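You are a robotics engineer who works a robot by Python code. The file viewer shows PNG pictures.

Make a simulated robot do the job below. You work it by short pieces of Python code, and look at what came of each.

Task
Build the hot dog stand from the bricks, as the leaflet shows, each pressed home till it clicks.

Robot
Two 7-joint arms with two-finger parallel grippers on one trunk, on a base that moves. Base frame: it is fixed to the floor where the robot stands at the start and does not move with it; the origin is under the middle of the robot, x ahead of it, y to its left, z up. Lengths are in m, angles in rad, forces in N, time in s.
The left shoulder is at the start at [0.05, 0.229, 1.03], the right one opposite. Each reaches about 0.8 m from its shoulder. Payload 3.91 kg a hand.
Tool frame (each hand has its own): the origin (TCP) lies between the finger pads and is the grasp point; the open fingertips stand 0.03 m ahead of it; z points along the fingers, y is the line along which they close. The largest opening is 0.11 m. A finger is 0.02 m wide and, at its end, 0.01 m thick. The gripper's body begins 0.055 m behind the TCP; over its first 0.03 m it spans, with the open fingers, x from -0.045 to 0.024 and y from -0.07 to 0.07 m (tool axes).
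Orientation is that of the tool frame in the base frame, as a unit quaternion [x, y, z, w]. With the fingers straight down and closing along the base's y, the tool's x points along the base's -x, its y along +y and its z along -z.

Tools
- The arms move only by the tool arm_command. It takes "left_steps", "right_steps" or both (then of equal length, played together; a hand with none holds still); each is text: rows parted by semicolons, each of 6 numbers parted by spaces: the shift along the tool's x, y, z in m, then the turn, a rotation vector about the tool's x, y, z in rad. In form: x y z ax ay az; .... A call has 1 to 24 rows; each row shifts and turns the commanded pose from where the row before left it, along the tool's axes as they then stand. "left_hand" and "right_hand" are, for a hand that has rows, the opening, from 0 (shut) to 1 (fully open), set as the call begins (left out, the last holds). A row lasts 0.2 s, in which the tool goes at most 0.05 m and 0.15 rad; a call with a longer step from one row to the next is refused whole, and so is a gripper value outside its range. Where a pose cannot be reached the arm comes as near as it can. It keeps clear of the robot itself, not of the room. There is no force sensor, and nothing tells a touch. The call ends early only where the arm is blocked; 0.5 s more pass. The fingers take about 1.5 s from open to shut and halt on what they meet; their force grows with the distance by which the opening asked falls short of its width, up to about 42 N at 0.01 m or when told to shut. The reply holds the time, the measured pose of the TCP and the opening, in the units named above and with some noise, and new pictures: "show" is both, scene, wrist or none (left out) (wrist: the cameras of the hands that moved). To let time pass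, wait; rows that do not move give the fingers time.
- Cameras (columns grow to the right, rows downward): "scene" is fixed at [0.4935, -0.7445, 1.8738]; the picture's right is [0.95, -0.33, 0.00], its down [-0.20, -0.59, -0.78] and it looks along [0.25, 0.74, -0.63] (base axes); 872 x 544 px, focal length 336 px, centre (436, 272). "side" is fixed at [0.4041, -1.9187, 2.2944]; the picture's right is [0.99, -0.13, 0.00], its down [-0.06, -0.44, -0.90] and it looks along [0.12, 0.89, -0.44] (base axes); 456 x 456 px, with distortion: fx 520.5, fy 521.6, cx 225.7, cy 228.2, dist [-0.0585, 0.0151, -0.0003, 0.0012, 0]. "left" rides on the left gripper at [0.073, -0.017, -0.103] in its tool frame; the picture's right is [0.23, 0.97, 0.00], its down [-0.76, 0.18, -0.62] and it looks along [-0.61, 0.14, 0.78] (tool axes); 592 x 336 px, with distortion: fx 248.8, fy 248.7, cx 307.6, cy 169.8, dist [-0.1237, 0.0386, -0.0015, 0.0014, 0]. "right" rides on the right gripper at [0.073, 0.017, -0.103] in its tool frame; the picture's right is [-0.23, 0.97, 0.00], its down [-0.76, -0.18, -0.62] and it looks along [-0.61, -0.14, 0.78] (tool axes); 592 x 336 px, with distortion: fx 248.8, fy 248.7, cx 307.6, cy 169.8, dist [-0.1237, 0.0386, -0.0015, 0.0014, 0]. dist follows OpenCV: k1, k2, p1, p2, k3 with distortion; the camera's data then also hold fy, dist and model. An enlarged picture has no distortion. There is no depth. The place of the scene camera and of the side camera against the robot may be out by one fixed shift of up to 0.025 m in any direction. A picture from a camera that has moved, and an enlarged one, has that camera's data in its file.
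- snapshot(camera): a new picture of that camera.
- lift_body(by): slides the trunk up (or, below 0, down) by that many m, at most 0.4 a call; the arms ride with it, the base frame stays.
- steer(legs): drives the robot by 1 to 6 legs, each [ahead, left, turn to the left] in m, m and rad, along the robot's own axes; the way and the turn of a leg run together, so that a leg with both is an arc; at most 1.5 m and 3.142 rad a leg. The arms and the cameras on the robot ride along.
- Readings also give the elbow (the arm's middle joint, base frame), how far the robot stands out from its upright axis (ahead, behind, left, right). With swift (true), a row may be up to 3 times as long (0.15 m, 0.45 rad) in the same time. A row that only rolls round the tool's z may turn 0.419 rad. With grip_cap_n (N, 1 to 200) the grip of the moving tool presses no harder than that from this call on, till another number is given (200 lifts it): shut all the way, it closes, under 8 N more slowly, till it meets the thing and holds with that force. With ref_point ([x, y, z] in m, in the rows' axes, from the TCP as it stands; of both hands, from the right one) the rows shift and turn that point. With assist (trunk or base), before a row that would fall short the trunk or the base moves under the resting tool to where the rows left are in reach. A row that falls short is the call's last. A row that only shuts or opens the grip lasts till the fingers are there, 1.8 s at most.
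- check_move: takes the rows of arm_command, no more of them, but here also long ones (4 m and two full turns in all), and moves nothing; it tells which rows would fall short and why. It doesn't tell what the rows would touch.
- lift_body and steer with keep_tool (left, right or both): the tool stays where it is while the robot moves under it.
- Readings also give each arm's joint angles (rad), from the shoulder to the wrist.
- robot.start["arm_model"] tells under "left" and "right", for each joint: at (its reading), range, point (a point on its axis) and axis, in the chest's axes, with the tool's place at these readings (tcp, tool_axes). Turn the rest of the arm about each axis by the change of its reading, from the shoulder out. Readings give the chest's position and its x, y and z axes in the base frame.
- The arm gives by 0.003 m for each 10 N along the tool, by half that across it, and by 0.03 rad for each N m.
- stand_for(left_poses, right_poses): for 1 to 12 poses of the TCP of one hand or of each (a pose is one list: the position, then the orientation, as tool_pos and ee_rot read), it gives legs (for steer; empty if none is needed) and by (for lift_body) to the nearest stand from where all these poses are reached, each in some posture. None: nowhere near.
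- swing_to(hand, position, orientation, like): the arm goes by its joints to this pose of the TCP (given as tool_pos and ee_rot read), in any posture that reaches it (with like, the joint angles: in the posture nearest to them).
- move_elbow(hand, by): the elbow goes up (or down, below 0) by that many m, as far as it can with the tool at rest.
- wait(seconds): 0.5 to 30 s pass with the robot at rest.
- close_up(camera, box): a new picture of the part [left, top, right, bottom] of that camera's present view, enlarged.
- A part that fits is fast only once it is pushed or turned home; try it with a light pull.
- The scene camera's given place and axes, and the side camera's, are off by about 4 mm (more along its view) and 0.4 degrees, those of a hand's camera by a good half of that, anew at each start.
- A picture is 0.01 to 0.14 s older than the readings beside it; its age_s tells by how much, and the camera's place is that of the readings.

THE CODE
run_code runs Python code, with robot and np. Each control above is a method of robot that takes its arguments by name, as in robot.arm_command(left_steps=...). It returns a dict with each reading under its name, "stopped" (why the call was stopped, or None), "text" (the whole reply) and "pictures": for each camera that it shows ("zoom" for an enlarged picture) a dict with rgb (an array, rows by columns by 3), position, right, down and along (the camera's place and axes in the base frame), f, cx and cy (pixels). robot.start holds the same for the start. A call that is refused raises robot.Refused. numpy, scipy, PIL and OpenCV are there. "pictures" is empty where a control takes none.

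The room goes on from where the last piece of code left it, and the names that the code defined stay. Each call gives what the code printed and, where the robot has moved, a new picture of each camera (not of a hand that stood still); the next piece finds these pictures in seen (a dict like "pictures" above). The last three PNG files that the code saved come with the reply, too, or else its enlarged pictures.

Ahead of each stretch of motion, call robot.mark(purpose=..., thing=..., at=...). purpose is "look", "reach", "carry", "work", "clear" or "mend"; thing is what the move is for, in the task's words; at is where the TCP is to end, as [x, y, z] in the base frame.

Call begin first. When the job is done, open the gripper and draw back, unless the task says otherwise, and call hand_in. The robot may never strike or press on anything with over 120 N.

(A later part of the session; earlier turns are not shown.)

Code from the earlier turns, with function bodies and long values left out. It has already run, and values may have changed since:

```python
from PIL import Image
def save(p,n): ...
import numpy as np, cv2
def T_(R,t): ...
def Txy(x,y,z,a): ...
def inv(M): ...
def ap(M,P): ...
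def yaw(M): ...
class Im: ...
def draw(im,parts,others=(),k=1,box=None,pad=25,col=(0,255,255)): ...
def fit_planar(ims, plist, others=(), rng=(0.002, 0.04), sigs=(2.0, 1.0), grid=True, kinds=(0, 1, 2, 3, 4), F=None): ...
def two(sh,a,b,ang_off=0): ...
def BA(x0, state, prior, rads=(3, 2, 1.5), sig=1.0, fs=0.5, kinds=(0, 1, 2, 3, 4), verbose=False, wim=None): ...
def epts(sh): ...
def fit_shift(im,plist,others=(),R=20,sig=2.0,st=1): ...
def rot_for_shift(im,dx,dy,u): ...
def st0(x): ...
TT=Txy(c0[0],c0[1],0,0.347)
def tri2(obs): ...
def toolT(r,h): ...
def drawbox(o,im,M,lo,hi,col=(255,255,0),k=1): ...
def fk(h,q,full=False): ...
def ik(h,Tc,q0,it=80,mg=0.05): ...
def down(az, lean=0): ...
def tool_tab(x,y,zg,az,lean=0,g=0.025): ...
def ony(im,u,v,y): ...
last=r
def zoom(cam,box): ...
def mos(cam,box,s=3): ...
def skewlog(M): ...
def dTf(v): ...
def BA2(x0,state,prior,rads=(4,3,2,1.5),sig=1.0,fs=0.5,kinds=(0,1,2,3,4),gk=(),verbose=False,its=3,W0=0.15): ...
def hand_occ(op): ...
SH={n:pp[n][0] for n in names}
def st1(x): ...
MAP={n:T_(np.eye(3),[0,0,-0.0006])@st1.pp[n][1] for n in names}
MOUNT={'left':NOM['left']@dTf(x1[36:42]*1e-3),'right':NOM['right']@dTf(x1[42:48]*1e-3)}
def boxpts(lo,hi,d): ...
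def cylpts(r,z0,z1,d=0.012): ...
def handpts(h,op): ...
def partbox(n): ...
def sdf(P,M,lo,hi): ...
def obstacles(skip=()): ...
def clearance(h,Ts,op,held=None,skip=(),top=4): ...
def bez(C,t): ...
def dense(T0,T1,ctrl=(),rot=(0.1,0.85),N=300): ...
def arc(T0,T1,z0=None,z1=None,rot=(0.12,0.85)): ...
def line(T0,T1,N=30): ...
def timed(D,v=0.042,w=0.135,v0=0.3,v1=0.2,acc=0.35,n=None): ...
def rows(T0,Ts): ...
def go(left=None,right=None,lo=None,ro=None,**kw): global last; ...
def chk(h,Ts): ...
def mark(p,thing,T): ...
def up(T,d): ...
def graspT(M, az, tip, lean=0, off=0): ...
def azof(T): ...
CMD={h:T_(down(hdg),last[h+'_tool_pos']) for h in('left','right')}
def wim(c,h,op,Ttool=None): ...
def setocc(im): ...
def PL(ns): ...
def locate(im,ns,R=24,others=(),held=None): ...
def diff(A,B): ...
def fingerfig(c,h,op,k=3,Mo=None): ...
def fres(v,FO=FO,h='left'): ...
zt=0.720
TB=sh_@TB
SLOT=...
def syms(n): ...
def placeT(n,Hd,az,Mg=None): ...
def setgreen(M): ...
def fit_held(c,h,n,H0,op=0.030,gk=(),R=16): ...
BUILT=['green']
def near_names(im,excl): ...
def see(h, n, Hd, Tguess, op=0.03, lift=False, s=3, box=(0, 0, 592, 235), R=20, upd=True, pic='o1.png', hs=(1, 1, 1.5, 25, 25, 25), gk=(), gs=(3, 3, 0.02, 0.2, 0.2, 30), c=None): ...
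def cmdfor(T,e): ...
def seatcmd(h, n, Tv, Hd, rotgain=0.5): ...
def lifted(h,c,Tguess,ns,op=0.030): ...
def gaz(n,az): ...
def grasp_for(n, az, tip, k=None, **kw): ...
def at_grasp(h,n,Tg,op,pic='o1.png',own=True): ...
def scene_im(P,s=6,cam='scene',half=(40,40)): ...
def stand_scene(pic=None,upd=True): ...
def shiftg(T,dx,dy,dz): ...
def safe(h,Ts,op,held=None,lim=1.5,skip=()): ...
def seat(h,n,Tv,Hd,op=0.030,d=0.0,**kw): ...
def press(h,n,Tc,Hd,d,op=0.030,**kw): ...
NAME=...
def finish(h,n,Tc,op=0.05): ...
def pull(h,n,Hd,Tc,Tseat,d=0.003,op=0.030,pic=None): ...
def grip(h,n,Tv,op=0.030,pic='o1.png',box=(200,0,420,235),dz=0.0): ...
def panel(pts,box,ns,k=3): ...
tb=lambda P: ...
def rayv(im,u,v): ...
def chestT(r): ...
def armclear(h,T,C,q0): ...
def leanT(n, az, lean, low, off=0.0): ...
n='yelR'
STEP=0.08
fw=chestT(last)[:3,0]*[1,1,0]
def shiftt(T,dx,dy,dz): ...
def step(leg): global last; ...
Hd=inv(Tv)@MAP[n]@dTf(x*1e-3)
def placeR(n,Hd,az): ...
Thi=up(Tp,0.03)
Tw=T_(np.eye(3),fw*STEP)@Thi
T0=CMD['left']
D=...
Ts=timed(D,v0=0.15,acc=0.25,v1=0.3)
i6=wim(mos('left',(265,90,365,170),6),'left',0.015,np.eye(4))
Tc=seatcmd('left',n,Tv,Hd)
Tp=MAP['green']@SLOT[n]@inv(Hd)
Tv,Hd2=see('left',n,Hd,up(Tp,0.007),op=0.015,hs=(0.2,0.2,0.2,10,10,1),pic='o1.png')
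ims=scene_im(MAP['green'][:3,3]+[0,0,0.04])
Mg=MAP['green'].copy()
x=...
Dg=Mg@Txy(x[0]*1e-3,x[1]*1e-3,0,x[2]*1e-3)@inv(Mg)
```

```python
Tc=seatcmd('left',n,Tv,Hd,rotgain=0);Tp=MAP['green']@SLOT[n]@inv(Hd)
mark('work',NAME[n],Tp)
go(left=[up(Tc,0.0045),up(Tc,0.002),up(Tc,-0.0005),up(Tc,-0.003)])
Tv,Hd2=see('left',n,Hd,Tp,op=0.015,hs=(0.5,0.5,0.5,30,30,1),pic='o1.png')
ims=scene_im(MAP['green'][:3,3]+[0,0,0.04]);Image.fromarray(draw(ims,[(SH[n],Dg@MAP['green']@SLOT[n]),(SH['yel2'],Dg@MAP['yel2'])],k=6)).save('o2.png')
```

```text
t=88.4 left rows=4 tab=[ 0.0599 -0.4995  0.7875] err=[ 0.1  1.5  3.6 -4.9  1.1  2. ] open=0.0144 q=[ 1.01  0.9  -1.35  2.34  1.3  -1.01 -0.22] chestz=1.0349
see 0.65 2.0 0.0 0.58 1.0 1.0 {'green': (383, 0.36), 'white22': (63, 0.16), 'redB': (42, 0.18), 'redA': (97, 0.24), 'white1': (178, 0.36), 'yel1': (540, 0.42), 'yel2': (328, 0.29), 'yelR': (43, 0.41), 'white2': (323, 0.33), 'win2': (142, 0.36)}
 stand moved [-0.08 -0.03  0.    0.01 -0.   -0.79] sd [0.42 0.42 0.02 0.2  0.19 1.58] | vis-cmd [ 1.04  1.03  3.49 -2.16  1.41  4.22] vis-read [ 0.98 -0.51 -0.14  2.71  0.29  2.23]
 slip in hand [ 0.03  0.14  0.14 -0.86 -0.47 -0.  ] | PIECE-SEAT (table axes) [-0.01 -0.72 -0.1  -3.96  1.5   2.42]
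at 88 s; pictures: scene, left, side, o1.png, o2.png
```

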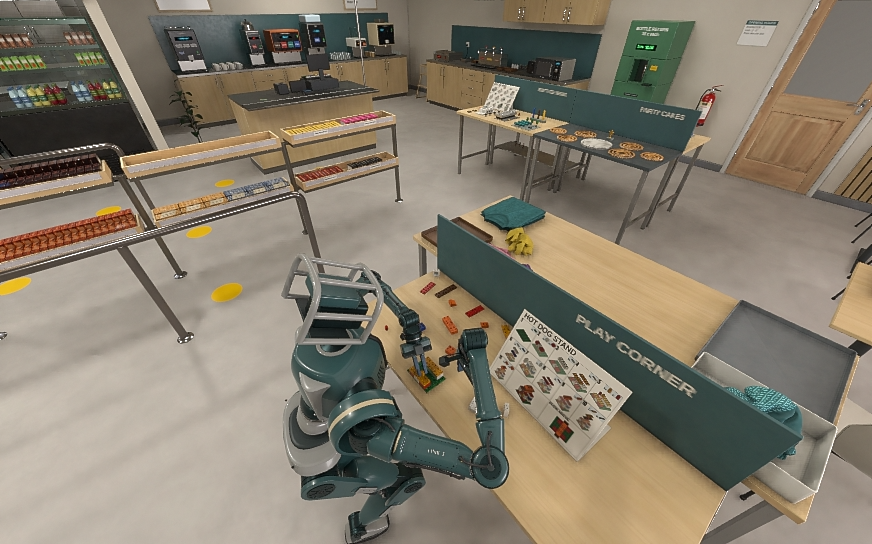

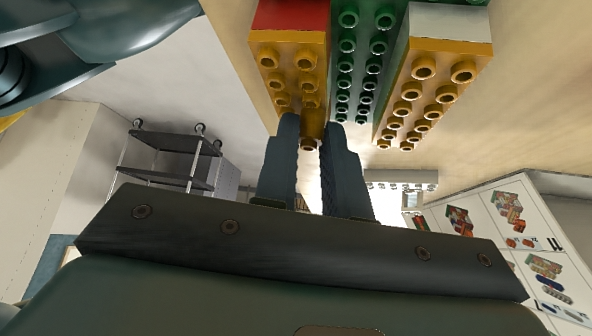

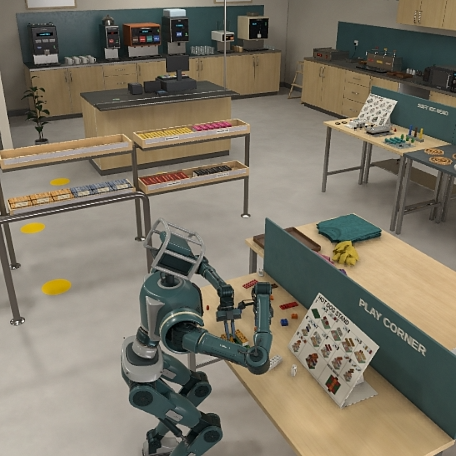

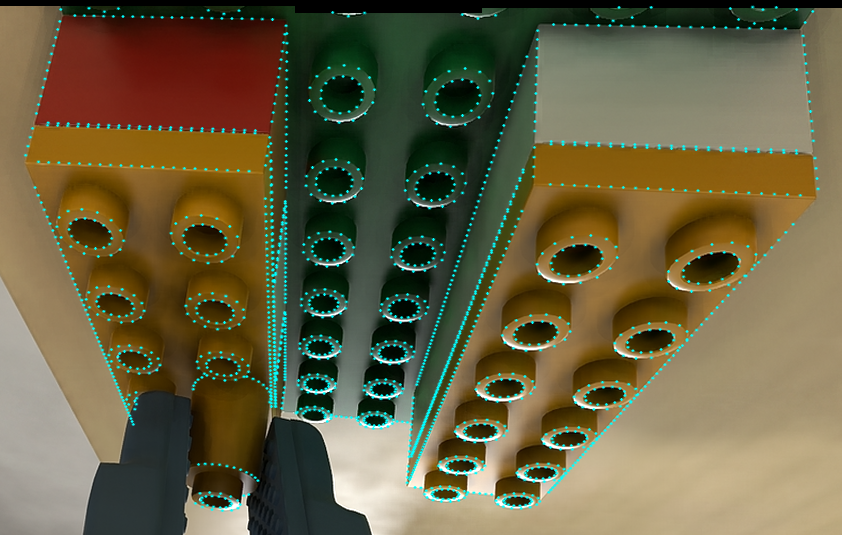

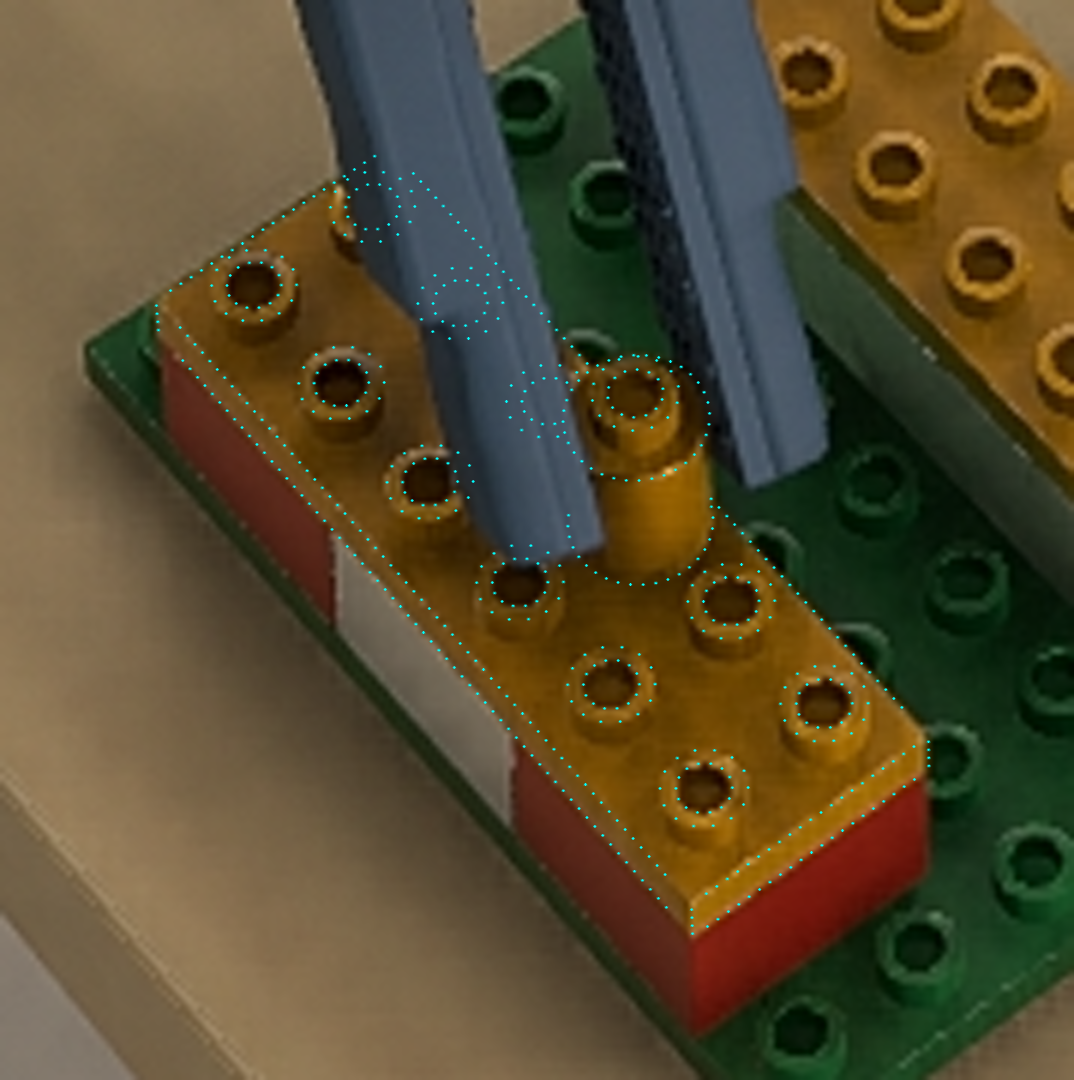

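```python
Tseat=Tv.copy();Hd=Hd2
def pull(h,n,Hd,Tc,Tseat,d=0.003,op=0.030,pic=None):
    z0=CMD[h][2,3]-Tc[2,3]
    go(**{h:[up(Tc,z0*0.5),up(Tc,-0.001),up(Tc,d*0.6),up(Tc,d)] if z0<-0.011 else [up(Tc,z0*0.35),up(Tc,d*0.4),up(Tc,d)]})
    c=mos(h,(0,0,592,235),3);im=wim(c,h,op,Tseat);Hc=inv(MOUNT[h])@Hd;T0=im.T.copy()
    v,dx,dy=fit_shift(im,PL(BUILT),[(SH[n],T0@Hc)],R=12,sig=2.0,st=2)
    x,cov=BA2(np.zeros(12),lambda x:[(im,T0,[(SH[b],MAP['green']@dTf(x[:6]*1e-3)@SLOT[b]) for b in BUILT]+[(SH[n],T0@Hc@dTf(x[6:]*1e-3))],[])],lambda x:x/np.array([2,2,2,20,20,20,.4,.4,.4,20,20,20]),rads=(6,4,3,2,1.5))
    g=MAP['green']@dTf(x[:6]*1e-3);e=diff(T0@Hc@dTf(x[6:]*1e-3),g@SLOT[n])
    print('PULL: stand shift in picture',round(v,2),dx,dy,np.round(x[:6],2),'piece-seat',e,'slip',np.round(x[6:],2))
    if pic: Image.fromarray(draw(im,[(SH[b],g@SLOT[b]) for b in BUILT]+[(SH[n],T0@Hc@dTf(x[6:]*1e-3))])).save(pic)
    ns=near_names(im,BUILT+[n]);pull.rise=None
    if ns: pull.rise=(lifted(h,c,Tseat,ns,op)[2,3]-Tseat[2,3])*1e3
    pull.ok=abs(dx)<=4 and abs(dy)<=4 and abs(e[2])<0.7 and abs(x[8])<0.4
    return e
e=pull('left',n,Hd,Tc,Tseat,d=0.002,op=0.015,pic='o1.png')
```

```text
t=89.3 left rows=3 tab=[ 0.0595 -0.499   0.7888] err=[-0.4  2.  -0.1  5.   4.1  1.6] open=0.0144 q=[ 1.01  0.9  -1.35  2.34  1.31 -1.02 -0.22] chestz=1.0346
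PULL: stand shift in picture 0.58 -2.0 -4.0 [  0.13  -0.53  -0.55 -14.42  -2.92   1.43] piece-seat [  0.02  -0.65   0.07  -0.04 -12.34   1.01] slip [ 0.   -0.02 -0.01 -0.74  0.66 -0.  ]
lift [0.4652 0.001 ] {(0, 0): (336, 0.38), (0, 1): (122, 0.46)} hand vs seated [0.04 0.14 0.84 2.47 0.66 1.05] vis-cmd [ 1.08  1.17 -0.66  0.31  2.06  5.27]
at 89 s; pictures: scene, side, o1.png
```

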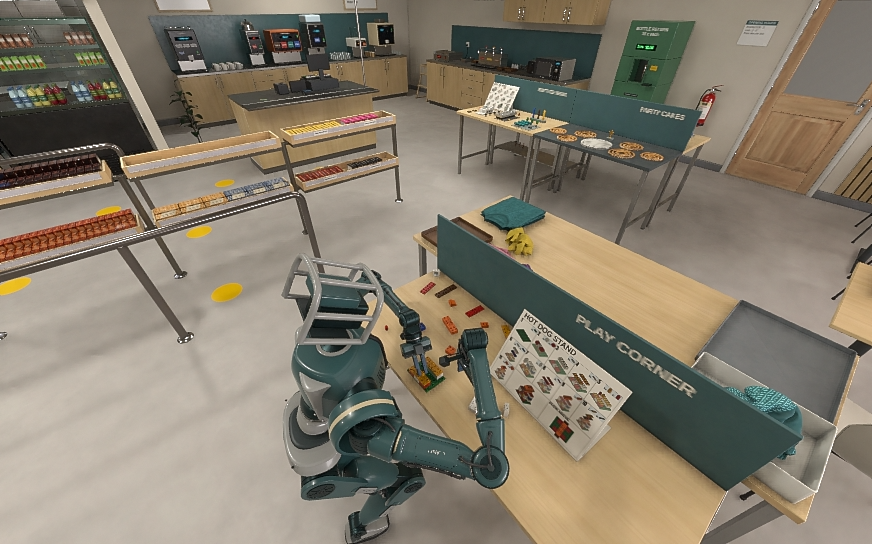

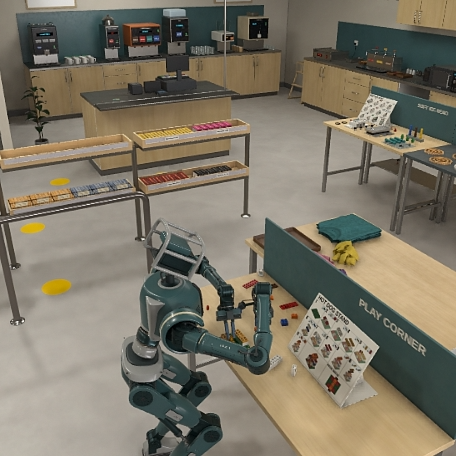

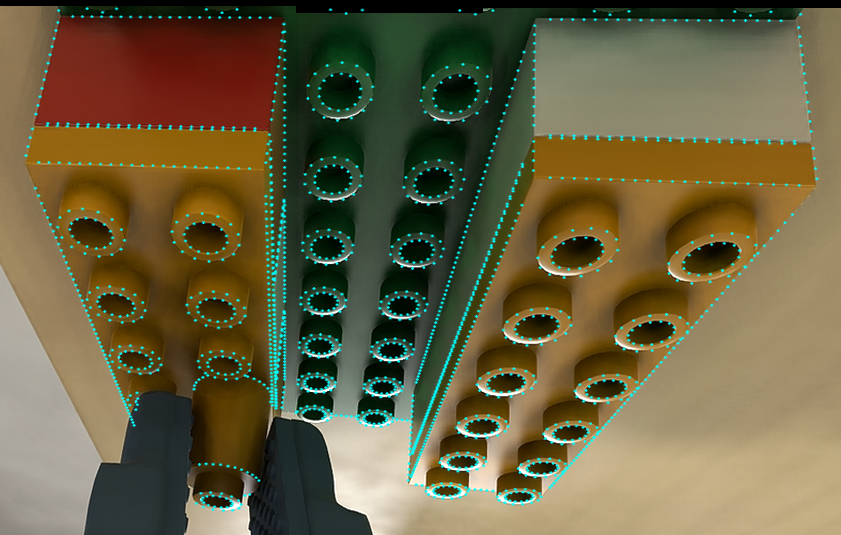

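```python
finish('left',n,up(Tc,0.0003),op=0.032)
CMD['left']=shiftt(CMD['left'],0.001,0.0008,0.0003)
n='redR';MAP[n]=Txy(*MAP[n][:2,3],zt,yaw(TT)+np.radians(-45));Tg=graspT(MAP[n],0,0.007,0,-0.001)
Ts=timed(arc(CMD['left'],Tg,0.85,0.82));safe('left',Ts,0.032,lim=4)
mark('reach',NAME[n],Tg);go(left=Ts)
Tv=at_grasp('left',n,Tg,0.032,pic='o2.png');stand_scene('o1.png')
```

```text
t=89.7 left rows=1 tab=[ 0.0598 -0.5     0.788 ] err=[-0.   1.   0.8  3.6  2.7  0.6] open=0.0144 q=[ 1.01  0.9  -1.35  2.34  1.3  -1.02 -0.22] chestz=1.0347
t=90.5 left rows=1 tab=[ 0.0598 -0.5     0.788 ] err=[-0.   0.9  0.8  3.6  2.7  0.6] open=0.0316 q=[ 1.01  0.9  -1.35  2.34  1.3  -1.02 -0.22] chestz=1.0347
clear 13 [(('finger', 'redR'), (7.0, 31)), (('finger', 'table'), (7.0, 35)), (('finger', 'yelR'), (10.8, 0)), (('finger', 'yel2'), (27.2, 0)), (('finger', 'yel1'), (30.0, 0))]
Traceback (most recent call last):
  File "code58", line 5, in <module>
    Ts=timed(arc(CMD['left'],Tg,0.85,0.82));safe('left',Ts,0.032,lim=4)
                                            ~~~~^^^^^^^^^^^^^^^^^^^^^^^
AssertionError: left hand would fall short: row 5, 6 (row 5: joint 4 at its end (1 is at the shoulder); short by 0.022 m and 0.087 rad; another posture of the arm reaches the last pose; with assist the robot looks for a place from which the rows are in reach)
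at 91 s; pictures: scene, left, side
```

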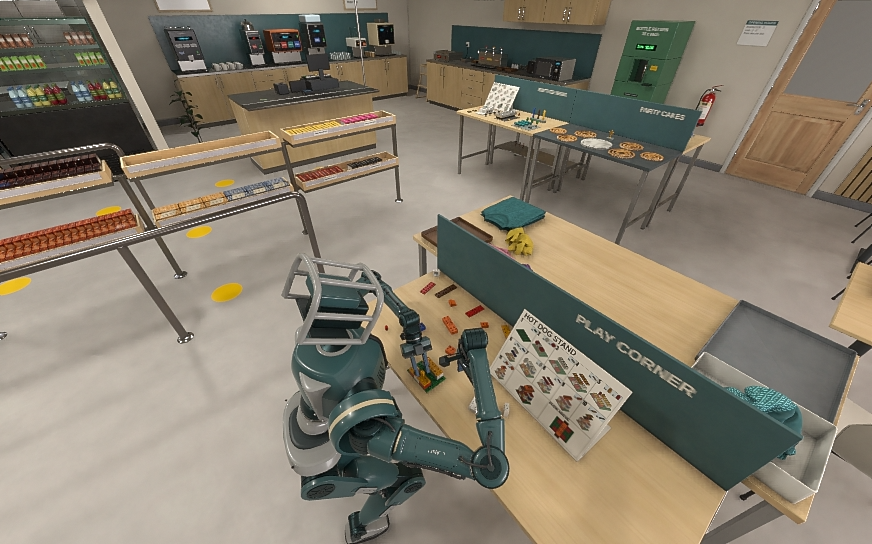

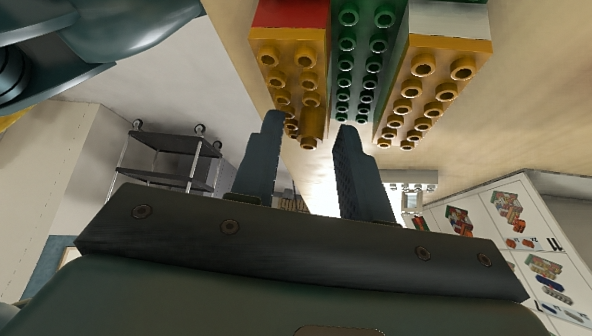

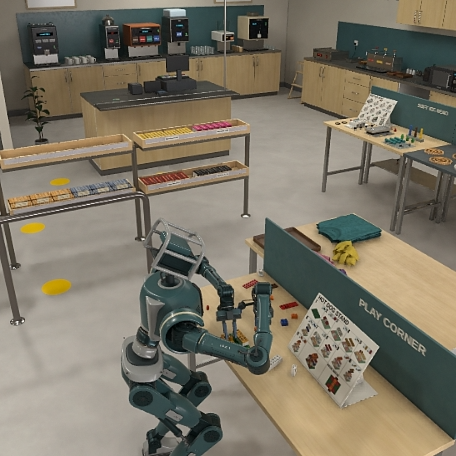

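```python
def arc2(T0,T1,z0,z1,mid,rot=(0.12,0.85)):
    a=T0[:3,3].copy();a[2]=z0;b=T1[:3,3].copy();b[2]=z1;m=(a+b)/2+TT[:3,:3]@np.array(mid)
    return dense(T0,T1,[a,a,m,b,b],rot)
S_=ap(chestT(last),[0.05,0.229,0])
def wd(D): return np.array([np.linalg.norm(ap(T,[0,0,-0.19])-S_) for T in D])
D=arc2(CMD['left'],Tg,0.84,0.80,(0.2,0,0),rot=(0.1,0.8));Ts=timed(D);print(wd(Ts));safe('left',Ts,0.032,lim=4)
mark('reach',NAME[n],Tg);go(left=Ts)
Tv=at_grasp('left',n,Tg,0.032,pic='o2.png');stand_scene('o1.png')
```

```text
[0.2699 0.2679 0.2699 0.2727 0.2749 0.2757 0.2744 0.2707 0.2642 0.2553 0.2472 0.2462 0.2499]
clear 13 [(('finger', 'table'), (7.0, 35)), (('finger', 'yelR'), (7.8, 0)), (('finger', 'redR'), (8.0, 32)), (('finger', 'yel2'), (25.8, 0)), (('finger', 'yel1'), (26.6, 0))]
t=93.7 left rows=13 tab=[ 0.0858 -0.2008  0.7585] err=[-0.9  2.   1.5 -1.2  5.5 -3.1] open=0.0316 q=[ 0.94  1.69 -1.36  2.43  1.3  -1.25  0.26] chestz=1.0347
locate 0.53 0.0 4.0 {'redA': (27, 0.33), 'redR': (73, 0.47)} sd [0.56 0.95 0.83 6.66 3.64 2.01]
 vis-target [ 0.18  0.51  0.95  7.8   6.45 -5.04] vis-cmd [ 0.18  0.51  0.95  7.8   6.45 -5.04] vis-read [ 1.1  -1.53 -0.55  9.02  0.91 -2.  ]
stand by scene camera [0.03 0.81 3.88] {'green': (552, 0.25), 'white22': (65, 0.2), 'redB': (116, 0.18), 'redA': (65, 0.18), 'white1': (205, 0.29), 'yel1': (412, 0.41), 'yel2': (380, 0.31), 'yelR': (57, 0.38)}
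at 94 s; pictures: scene, left, side, o2.png, o1.png
```

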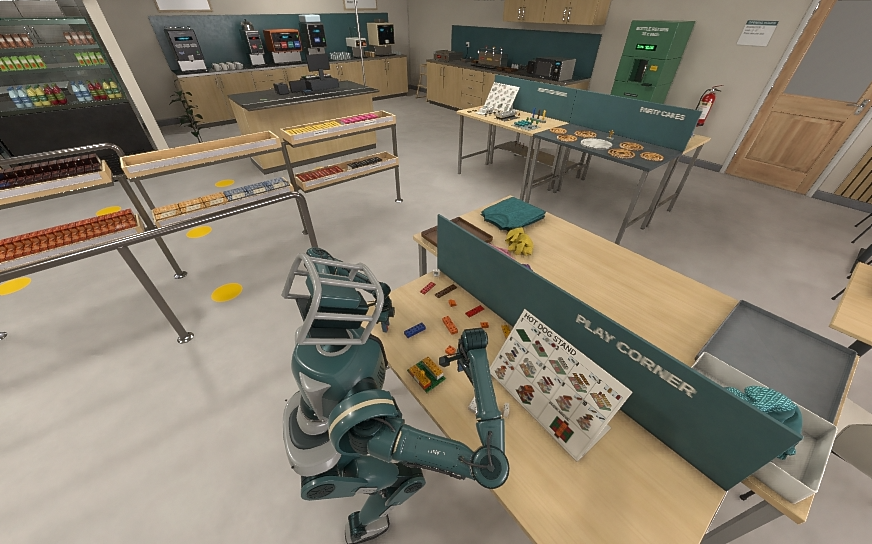

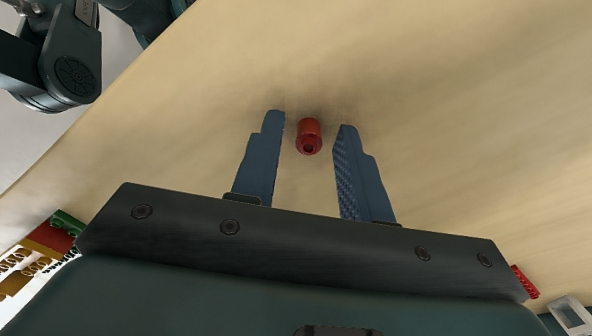

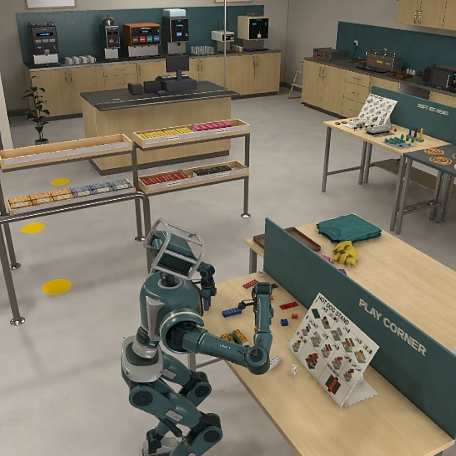

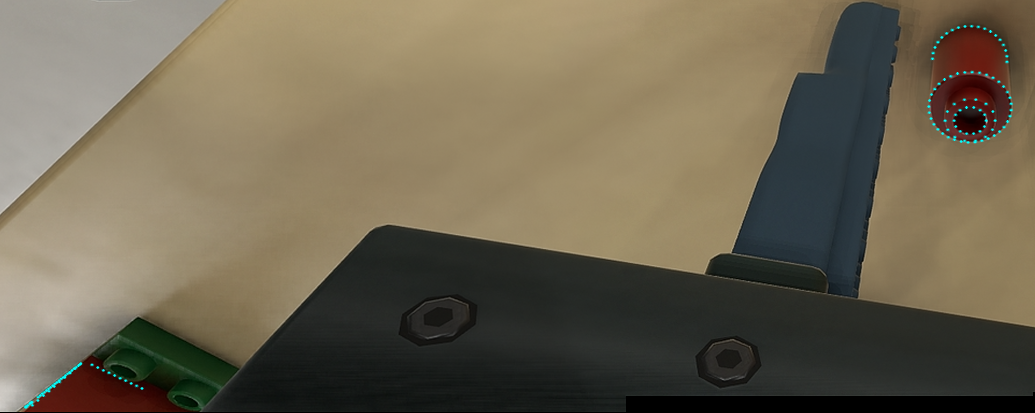

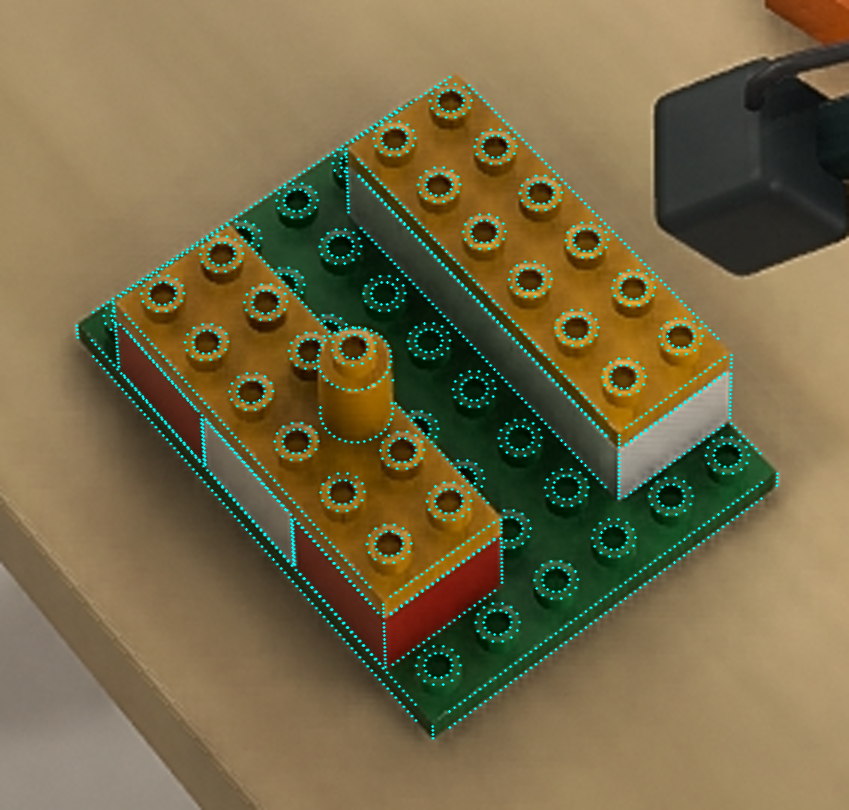

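```python
go(left=[CMD['left']],lo=0.0,grip_cap_n=20)
def fit_round(Hd,sg=(1.5,1.5,1.0,8,8,1),pic=None):
    i6=wim(mos('left',(262,90,362,170),6),'left',0.015,np.eye(4))
    v,dx,dy=fit_shift(i6,[(SH[n],Hd)],R=14,sig=2.0,st=1);d=((Hd[:3,3]-i6.T[:3,3])@i6.T[:3,2])/i6.f;H0=T_(np.eye(3),i6.T[:3,:3]@[dx*d,dy*d,0])@Hd
    x,cov=BA2(np.zeros(6),lambda x:[(i6,MOUNT['left'],[(SH[n],H0@dTf(x*1e-3))],[])],lambda x:x/np.array(sg),rads=(5,4,3,2,1.5));H=H0@dTf(x*1e-3)
    print('in hand',dx,dy,H[:3,3]*1e3,H[:3,2]*1e3,np.sqrt(np.diag(cov)),BA2.stats)
    if pic: Image.fromarray(draw(i6,[(SH[n],H)],k=2,pad=60)).save(pic)
    return H
Hd=fit_round(inv(up(Tg,0.001))@MAP[n],pic='o3.png')
Tp=placeR(n,Hd,-45);Th=up(Tp,0.008);print(clearance('left',[Tp],0.015,top=3,skip=(n,)))
Ts=timed(arc2(CMD['left'],up(Th,0.018),0.80,0.85,(0.14,0,0)),v1=0.35)+[up(Th,0.008),up(Th,0.002),Th];print(wd(Ts).min())
MAP['yelR']=MAP['yelR'];SLOT['yelR']=Txy(*SLOT['yelR'][:3,3],0);setgreen(MAP['green'])
safe('left',Ts,0.015,(n,Hd),lim=-3.5)
D=[T for a,b in zip(Ts[:-1],Ts[1:]) for T in line(a,b,5)];cy=MAP['yelR'][:3,3]
def cyl(P): r=np.linalg.norm(P[:,:2]-cy[:2],axis=1)-0.008;z=P[:,2]-cy[2]-0.0235;return np.min(np.hypot(np.maximum(r,0),np.maximum(z,0))+np.minimum(np.maximum(r,z),0))
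print('to yellow round: fingers',min(cyl(ap(T,handpts('left',0.015)['finger'])) for T in D),'held',min(cyl(ap(T@Hd,cylpts(0.008,0,0.019,0.005))) for T in D))
```

```text
t=95.0 left rows=1 tab=[ 0.086  -0.201   0.7587] err=[-0.8  1.8  1.7  3.8  2.3  2.8] open=0.0144 q=[ 0.94  1.69 -1.36  2.44  1.29 -1.26  0.28] chestz=1.0347
in hand -2.0 1.0 [-1.2111 -0.1989 38.0664] [   1.6277    0.4364 -999.9986] [0.4719 0.2132 0.7158 6.812  6.8779 1.    ] {(0, 0): (56, 0.36)}
[(('finger', 'yel2'), (3.7, 0)), (('finger', 'yelR'), (5.4, 0)), (('finger', 'white22'), (10.1, 0))]
0.24467951826856443
clear 14 [(('held', 'yel2'), (3.7, 38)), (('held', 'yelR'), (4.2, 30)), (('finger', 'yelR'), (7.0, 35)), (('held', 'redA'), (10.1, 38)), (('held', 'white22'), (10.1, 38))]
to yellow round: fingers 0.007656530990084988 held 0.006628717404082173
at 95 s; pictures: scene, left, side, o3.png
```

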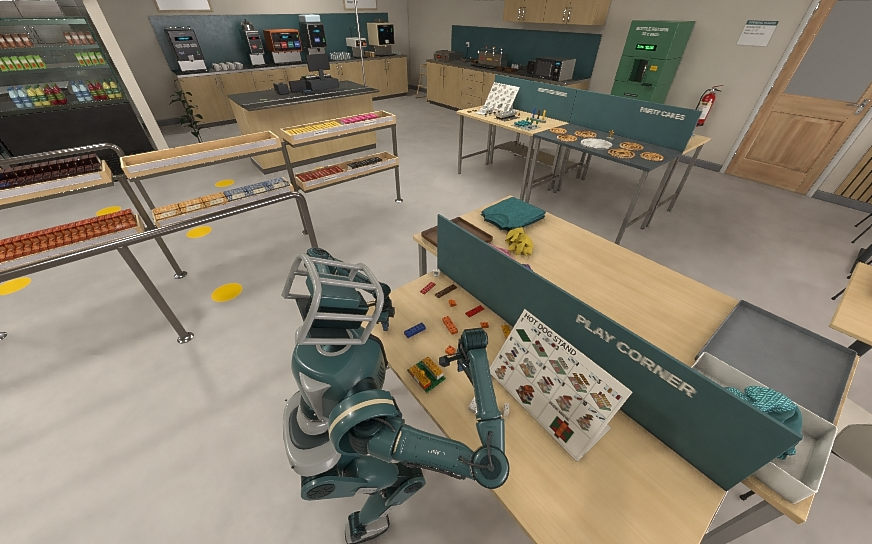

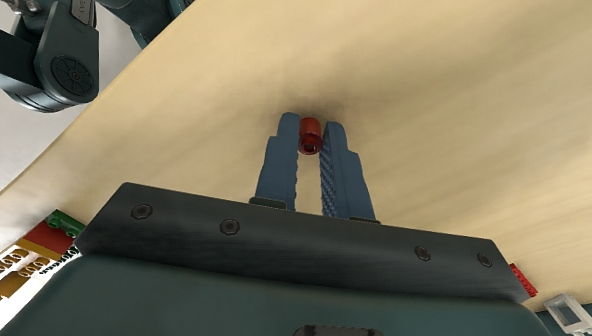

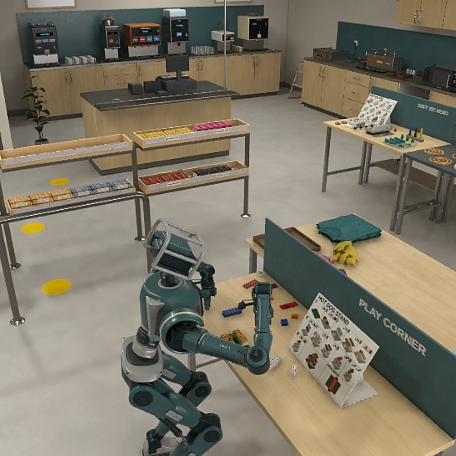

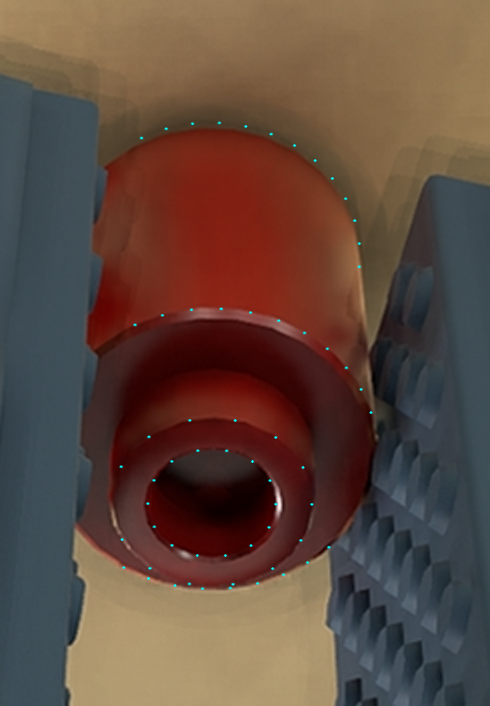

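```python
mark('carry',NAME[n],Tp)
go(left=Ts)
Tv,Hd2=see('left',n,Hd,Th,op=0.015,hs=(0.2,0.2,0.2,8,8,1),pic='o1.png')
def scene_check(n,Tv,Hd,op,below,k=6,pic='o2.png'):
    ims=scene_im(MAP['green'][:3,3]+[0,0,0.04]);ims.occ=[(b,Tv) for b in hand_occ(op)];Mg=MAP['green'].copy()
    x,cov=BA2(np.zeros(3),lambda x:[(ims,TB,[(SH[b],Mg@Txy(x[0]*1e-3,x[1]*1e-3,0,x[2]*1e-3)@SLOT[b]) for b in BUILT],[(SH[n],Tv@Hd)])],lambda x:x/np.array([3,3,30]),rads=(4,3,2,1.5));print('scene stand',x)
    Dg=Mg@Txy(x[0]*1e-3,x[1]*1e-3,0,x[2]*1e-3)@inv(Mg)
    Image.fromarray(draw(ims,[(SH[n],Dg@Tv@Hd)]+[(SH[b],Dg@MAP[b]) for b in below],k=k)).save(pic)
scene_check(n,Tv,Hd2,0.015,['yel2','yelR'])
```

```text
t=98.1 left rows=14 tab=[ 0.0401 -0.4958  0.798 ] err=[-1.1  0.6 -0.1  2.4  1.5  2.8] open=0.0144 q=[ 1.28  0.46 -1.48  2.27  1.34 -1.71  1.26] chestz=1.0353
see 0.67 -2.0 0.0 0.56 -2.0 2.0 {'green': (426, 0.34), 'white22': (47, 0.16), 'redB': (58, 0.34), 'redA': (120, 0.17), 'white1': (92, 0.15), 'yel1': (206, 0.26), 'yel2': (268, 0.27), 'yelR': (10, 0.62), 'redR': (41, 0.51), 'blue': (92, 0.14), 'orange6': (91, 0.14), 'orange22': (31, 0.75)}
 stand moved [ 0.39 -0.38 -0.   -0.03 -0.03  1.22] sd [0.23 0.32 0.02 0.2  0.2  1.09] | vis-cmd [-0.1  -0.4   0.48  3.4   1.44  4.48] vis-read [ 0.97 -0.99  0.55  1.03 -0.02  1.68]
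 slip in hand [ 0.31 -0.21  0.22 -4.48 -0.49 -0.  ] | PIECE-SEAT (table axes) [ 0.31 -0.18  8.7  -0.08  4.23  3.27]
scene stand [-0.4332  0.3738 -0.8574]
at 98 s; pictures: scene, left, side, o1.png, o2.png
```

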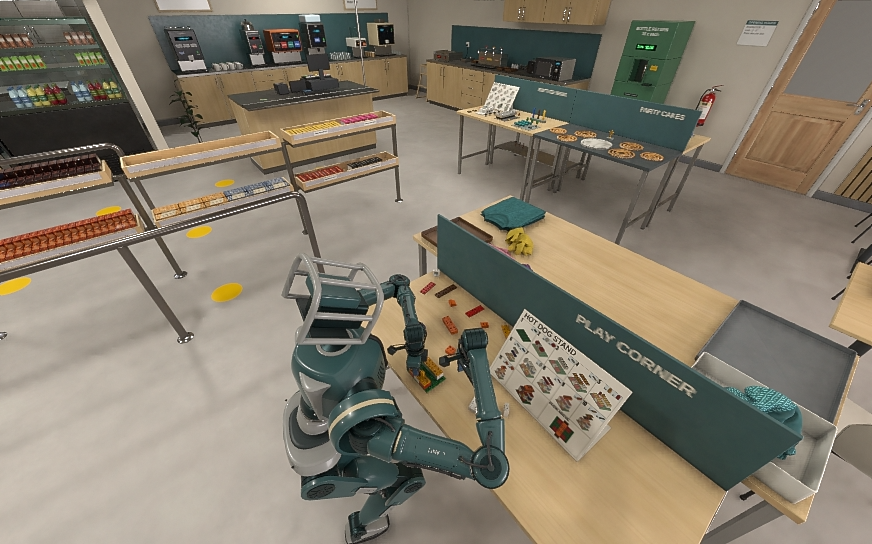

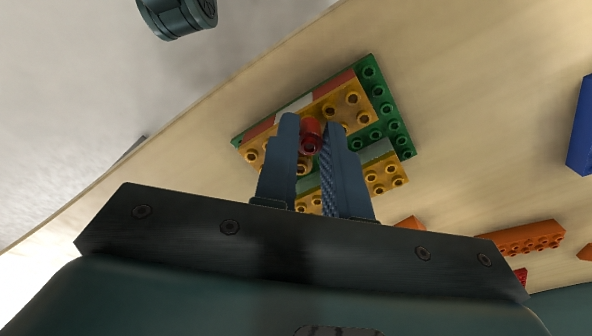

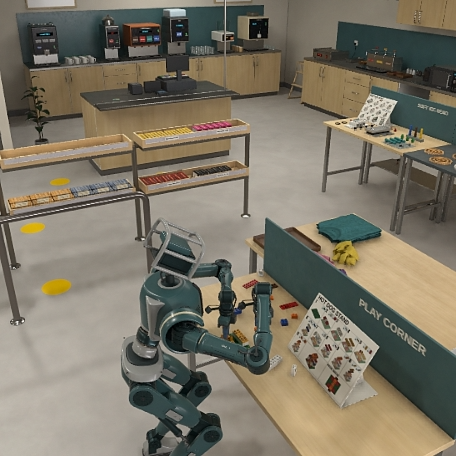

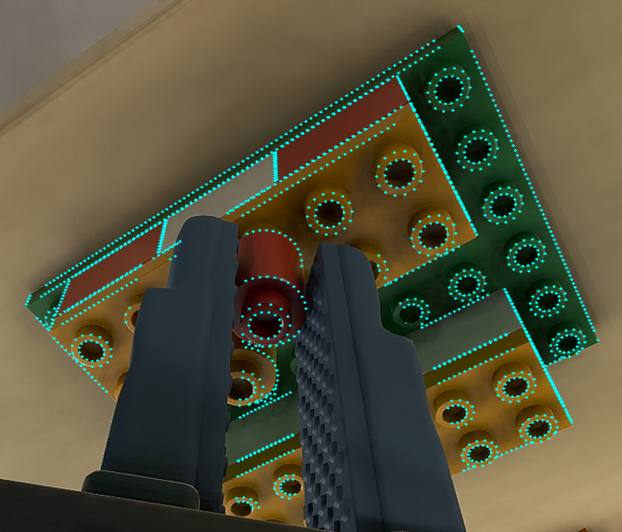

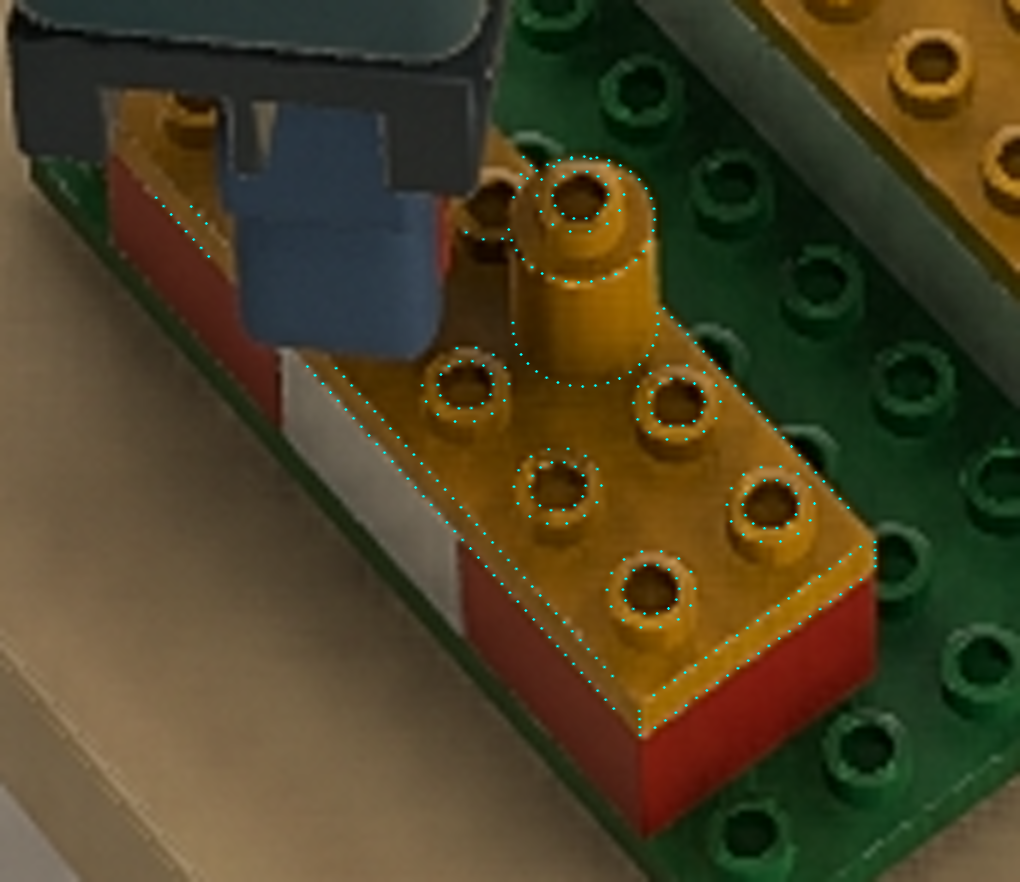

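```python
Hd=fit_round(Hd,sg=(0.5,0.3,0.4,8,8,1))
Tc=seatcmd('left',n,Tv,Hd,rotgain=0);Tp=MAP['green']@SLOT[n]@inv(Hd)
mark('work',NAME[n],Tp)
go(left=[up(Tc,0.005),up(Tc,0.0025),up(Tc,-0.0005),up(Tc,-0.0035)])
Tv,Hd=see('left',n,Hd,Tp,op=0.015,hs=(0.3,0.3,0.3,15,15,1),pic='o1.png')
if see.e[2]<0.8:
    Tseat=Tv.copy();e=pull('left',n,Hd,Tc,Tseat,d=0.0022,op=0.015,pic='o2.png')
```

```text
in hand 0.0 1.0 [-1.3706 -0.1814 38.022 ] [   5.4379    0.423  -999.9851] [0.2225 0.1407 0.3359 5.9676 6.248  1.    ] {(0, 0): (57, 0.55)}
t=99.3 left rows=4 tab=[ 0.0402 -0.4958  0.7922] err=[-0.6  0.6  6.2 -4.7 -5.9  2.8] open=0.0145 q=[ 1.26  0.46 -1.49  2.26  1.32 -1.7   1.25] chestz=1.0336
see 0.63 -4.0 -10.0 0.52 2.0 2.0 {'green': (420, 0.34), 'white22': (48, 0.17), 'redB': (58, 0.36), 'redA': (120, 0.16), 'white1': (87, 0.18), 'yel1': (213, 0.3), 'yel2': (274, 0.28), 'yelR': (11, 0.64), 'redR': (40, 0.47), 'orange6': (74, 0.09), 'orange22': (30, 0.14)}
 stand moved [-0.38 -0.03 -0.   -0.03 -0.02 -1.02] sd [0.32 0.36 0.02 0.2  0.2  1.51] | vis-cmd [ 0.97 -0.2   7.21  0.23 -1.75  2.76] vis-read [ 1.59 -0.85  1.05  4.91  4.17 -0.03]
 slip in hand [ 0.33  0.42  0.3   4.67 11.22  0.  ] | PIECE-SEAT (table axes) [ 1.75 -0.29  3.53  8.8   0.16  2.57]
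at 99 s; pictures: scene, left, side, o1.png
```

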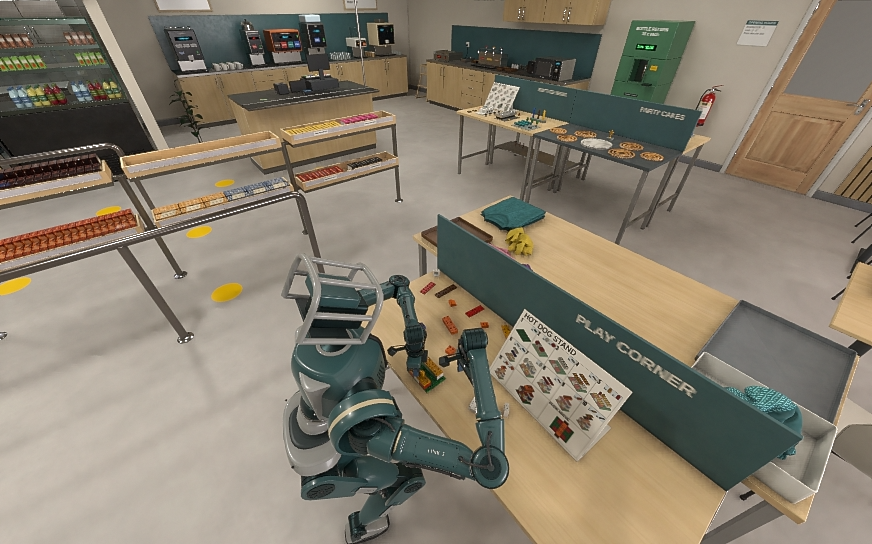

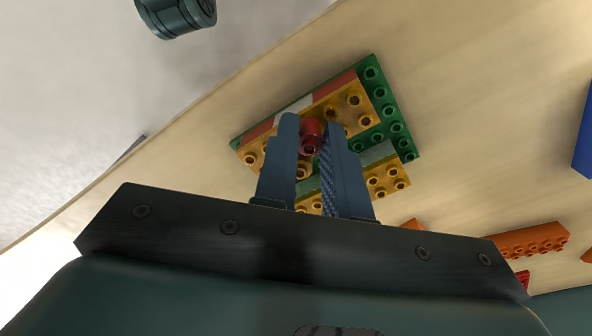

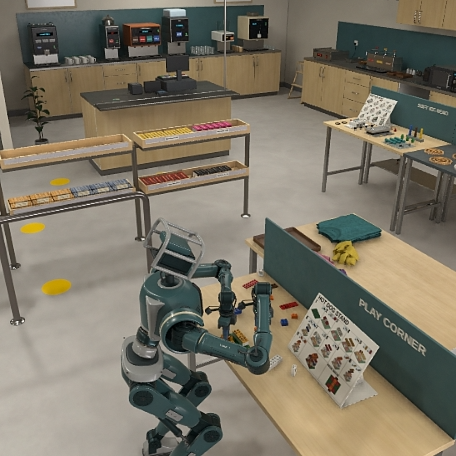

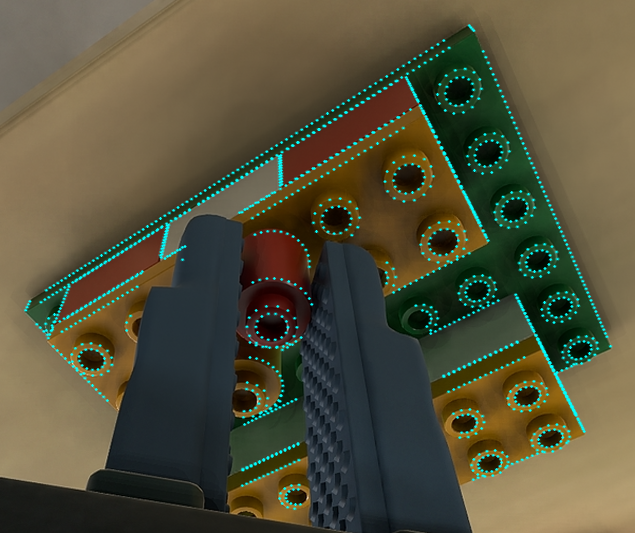

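```python
Hg=inv(up(Tg,0.001))@MAP[n]
H1=fit_round(Hd@inv(dTf(np.array([0.33,0.42,0.3,4.67,11.22,0])*1e-3)),sg=(0.5,0.3,0.4,30,30,1),pic='o1.png')
print(diff(Tv@H1,MAP['green']@SLOT[n]))
save(mos('left',(225,60,400,200),5),'o2.png')
scene_check(n,Tv,H1,0.015,['yel2','yelR'],pic='o3.png')
```

```text
in hand 3.0 8.0 [-1.7652  0.2133 37.5905] [  -3.2989   -8.9238 -999.9547] [ 0.3307  0.1828  0.3561  8.7413 14.5177  1.    ] {(0, 0): (48, 0.57)}
[ 1.78 -0.35  3.66 10.34 -4.87  2.58]
scene stand [-0.0282  0.3509  0.2357]
at 99 s; pictures: o1.png, o2.png, o3.png
```

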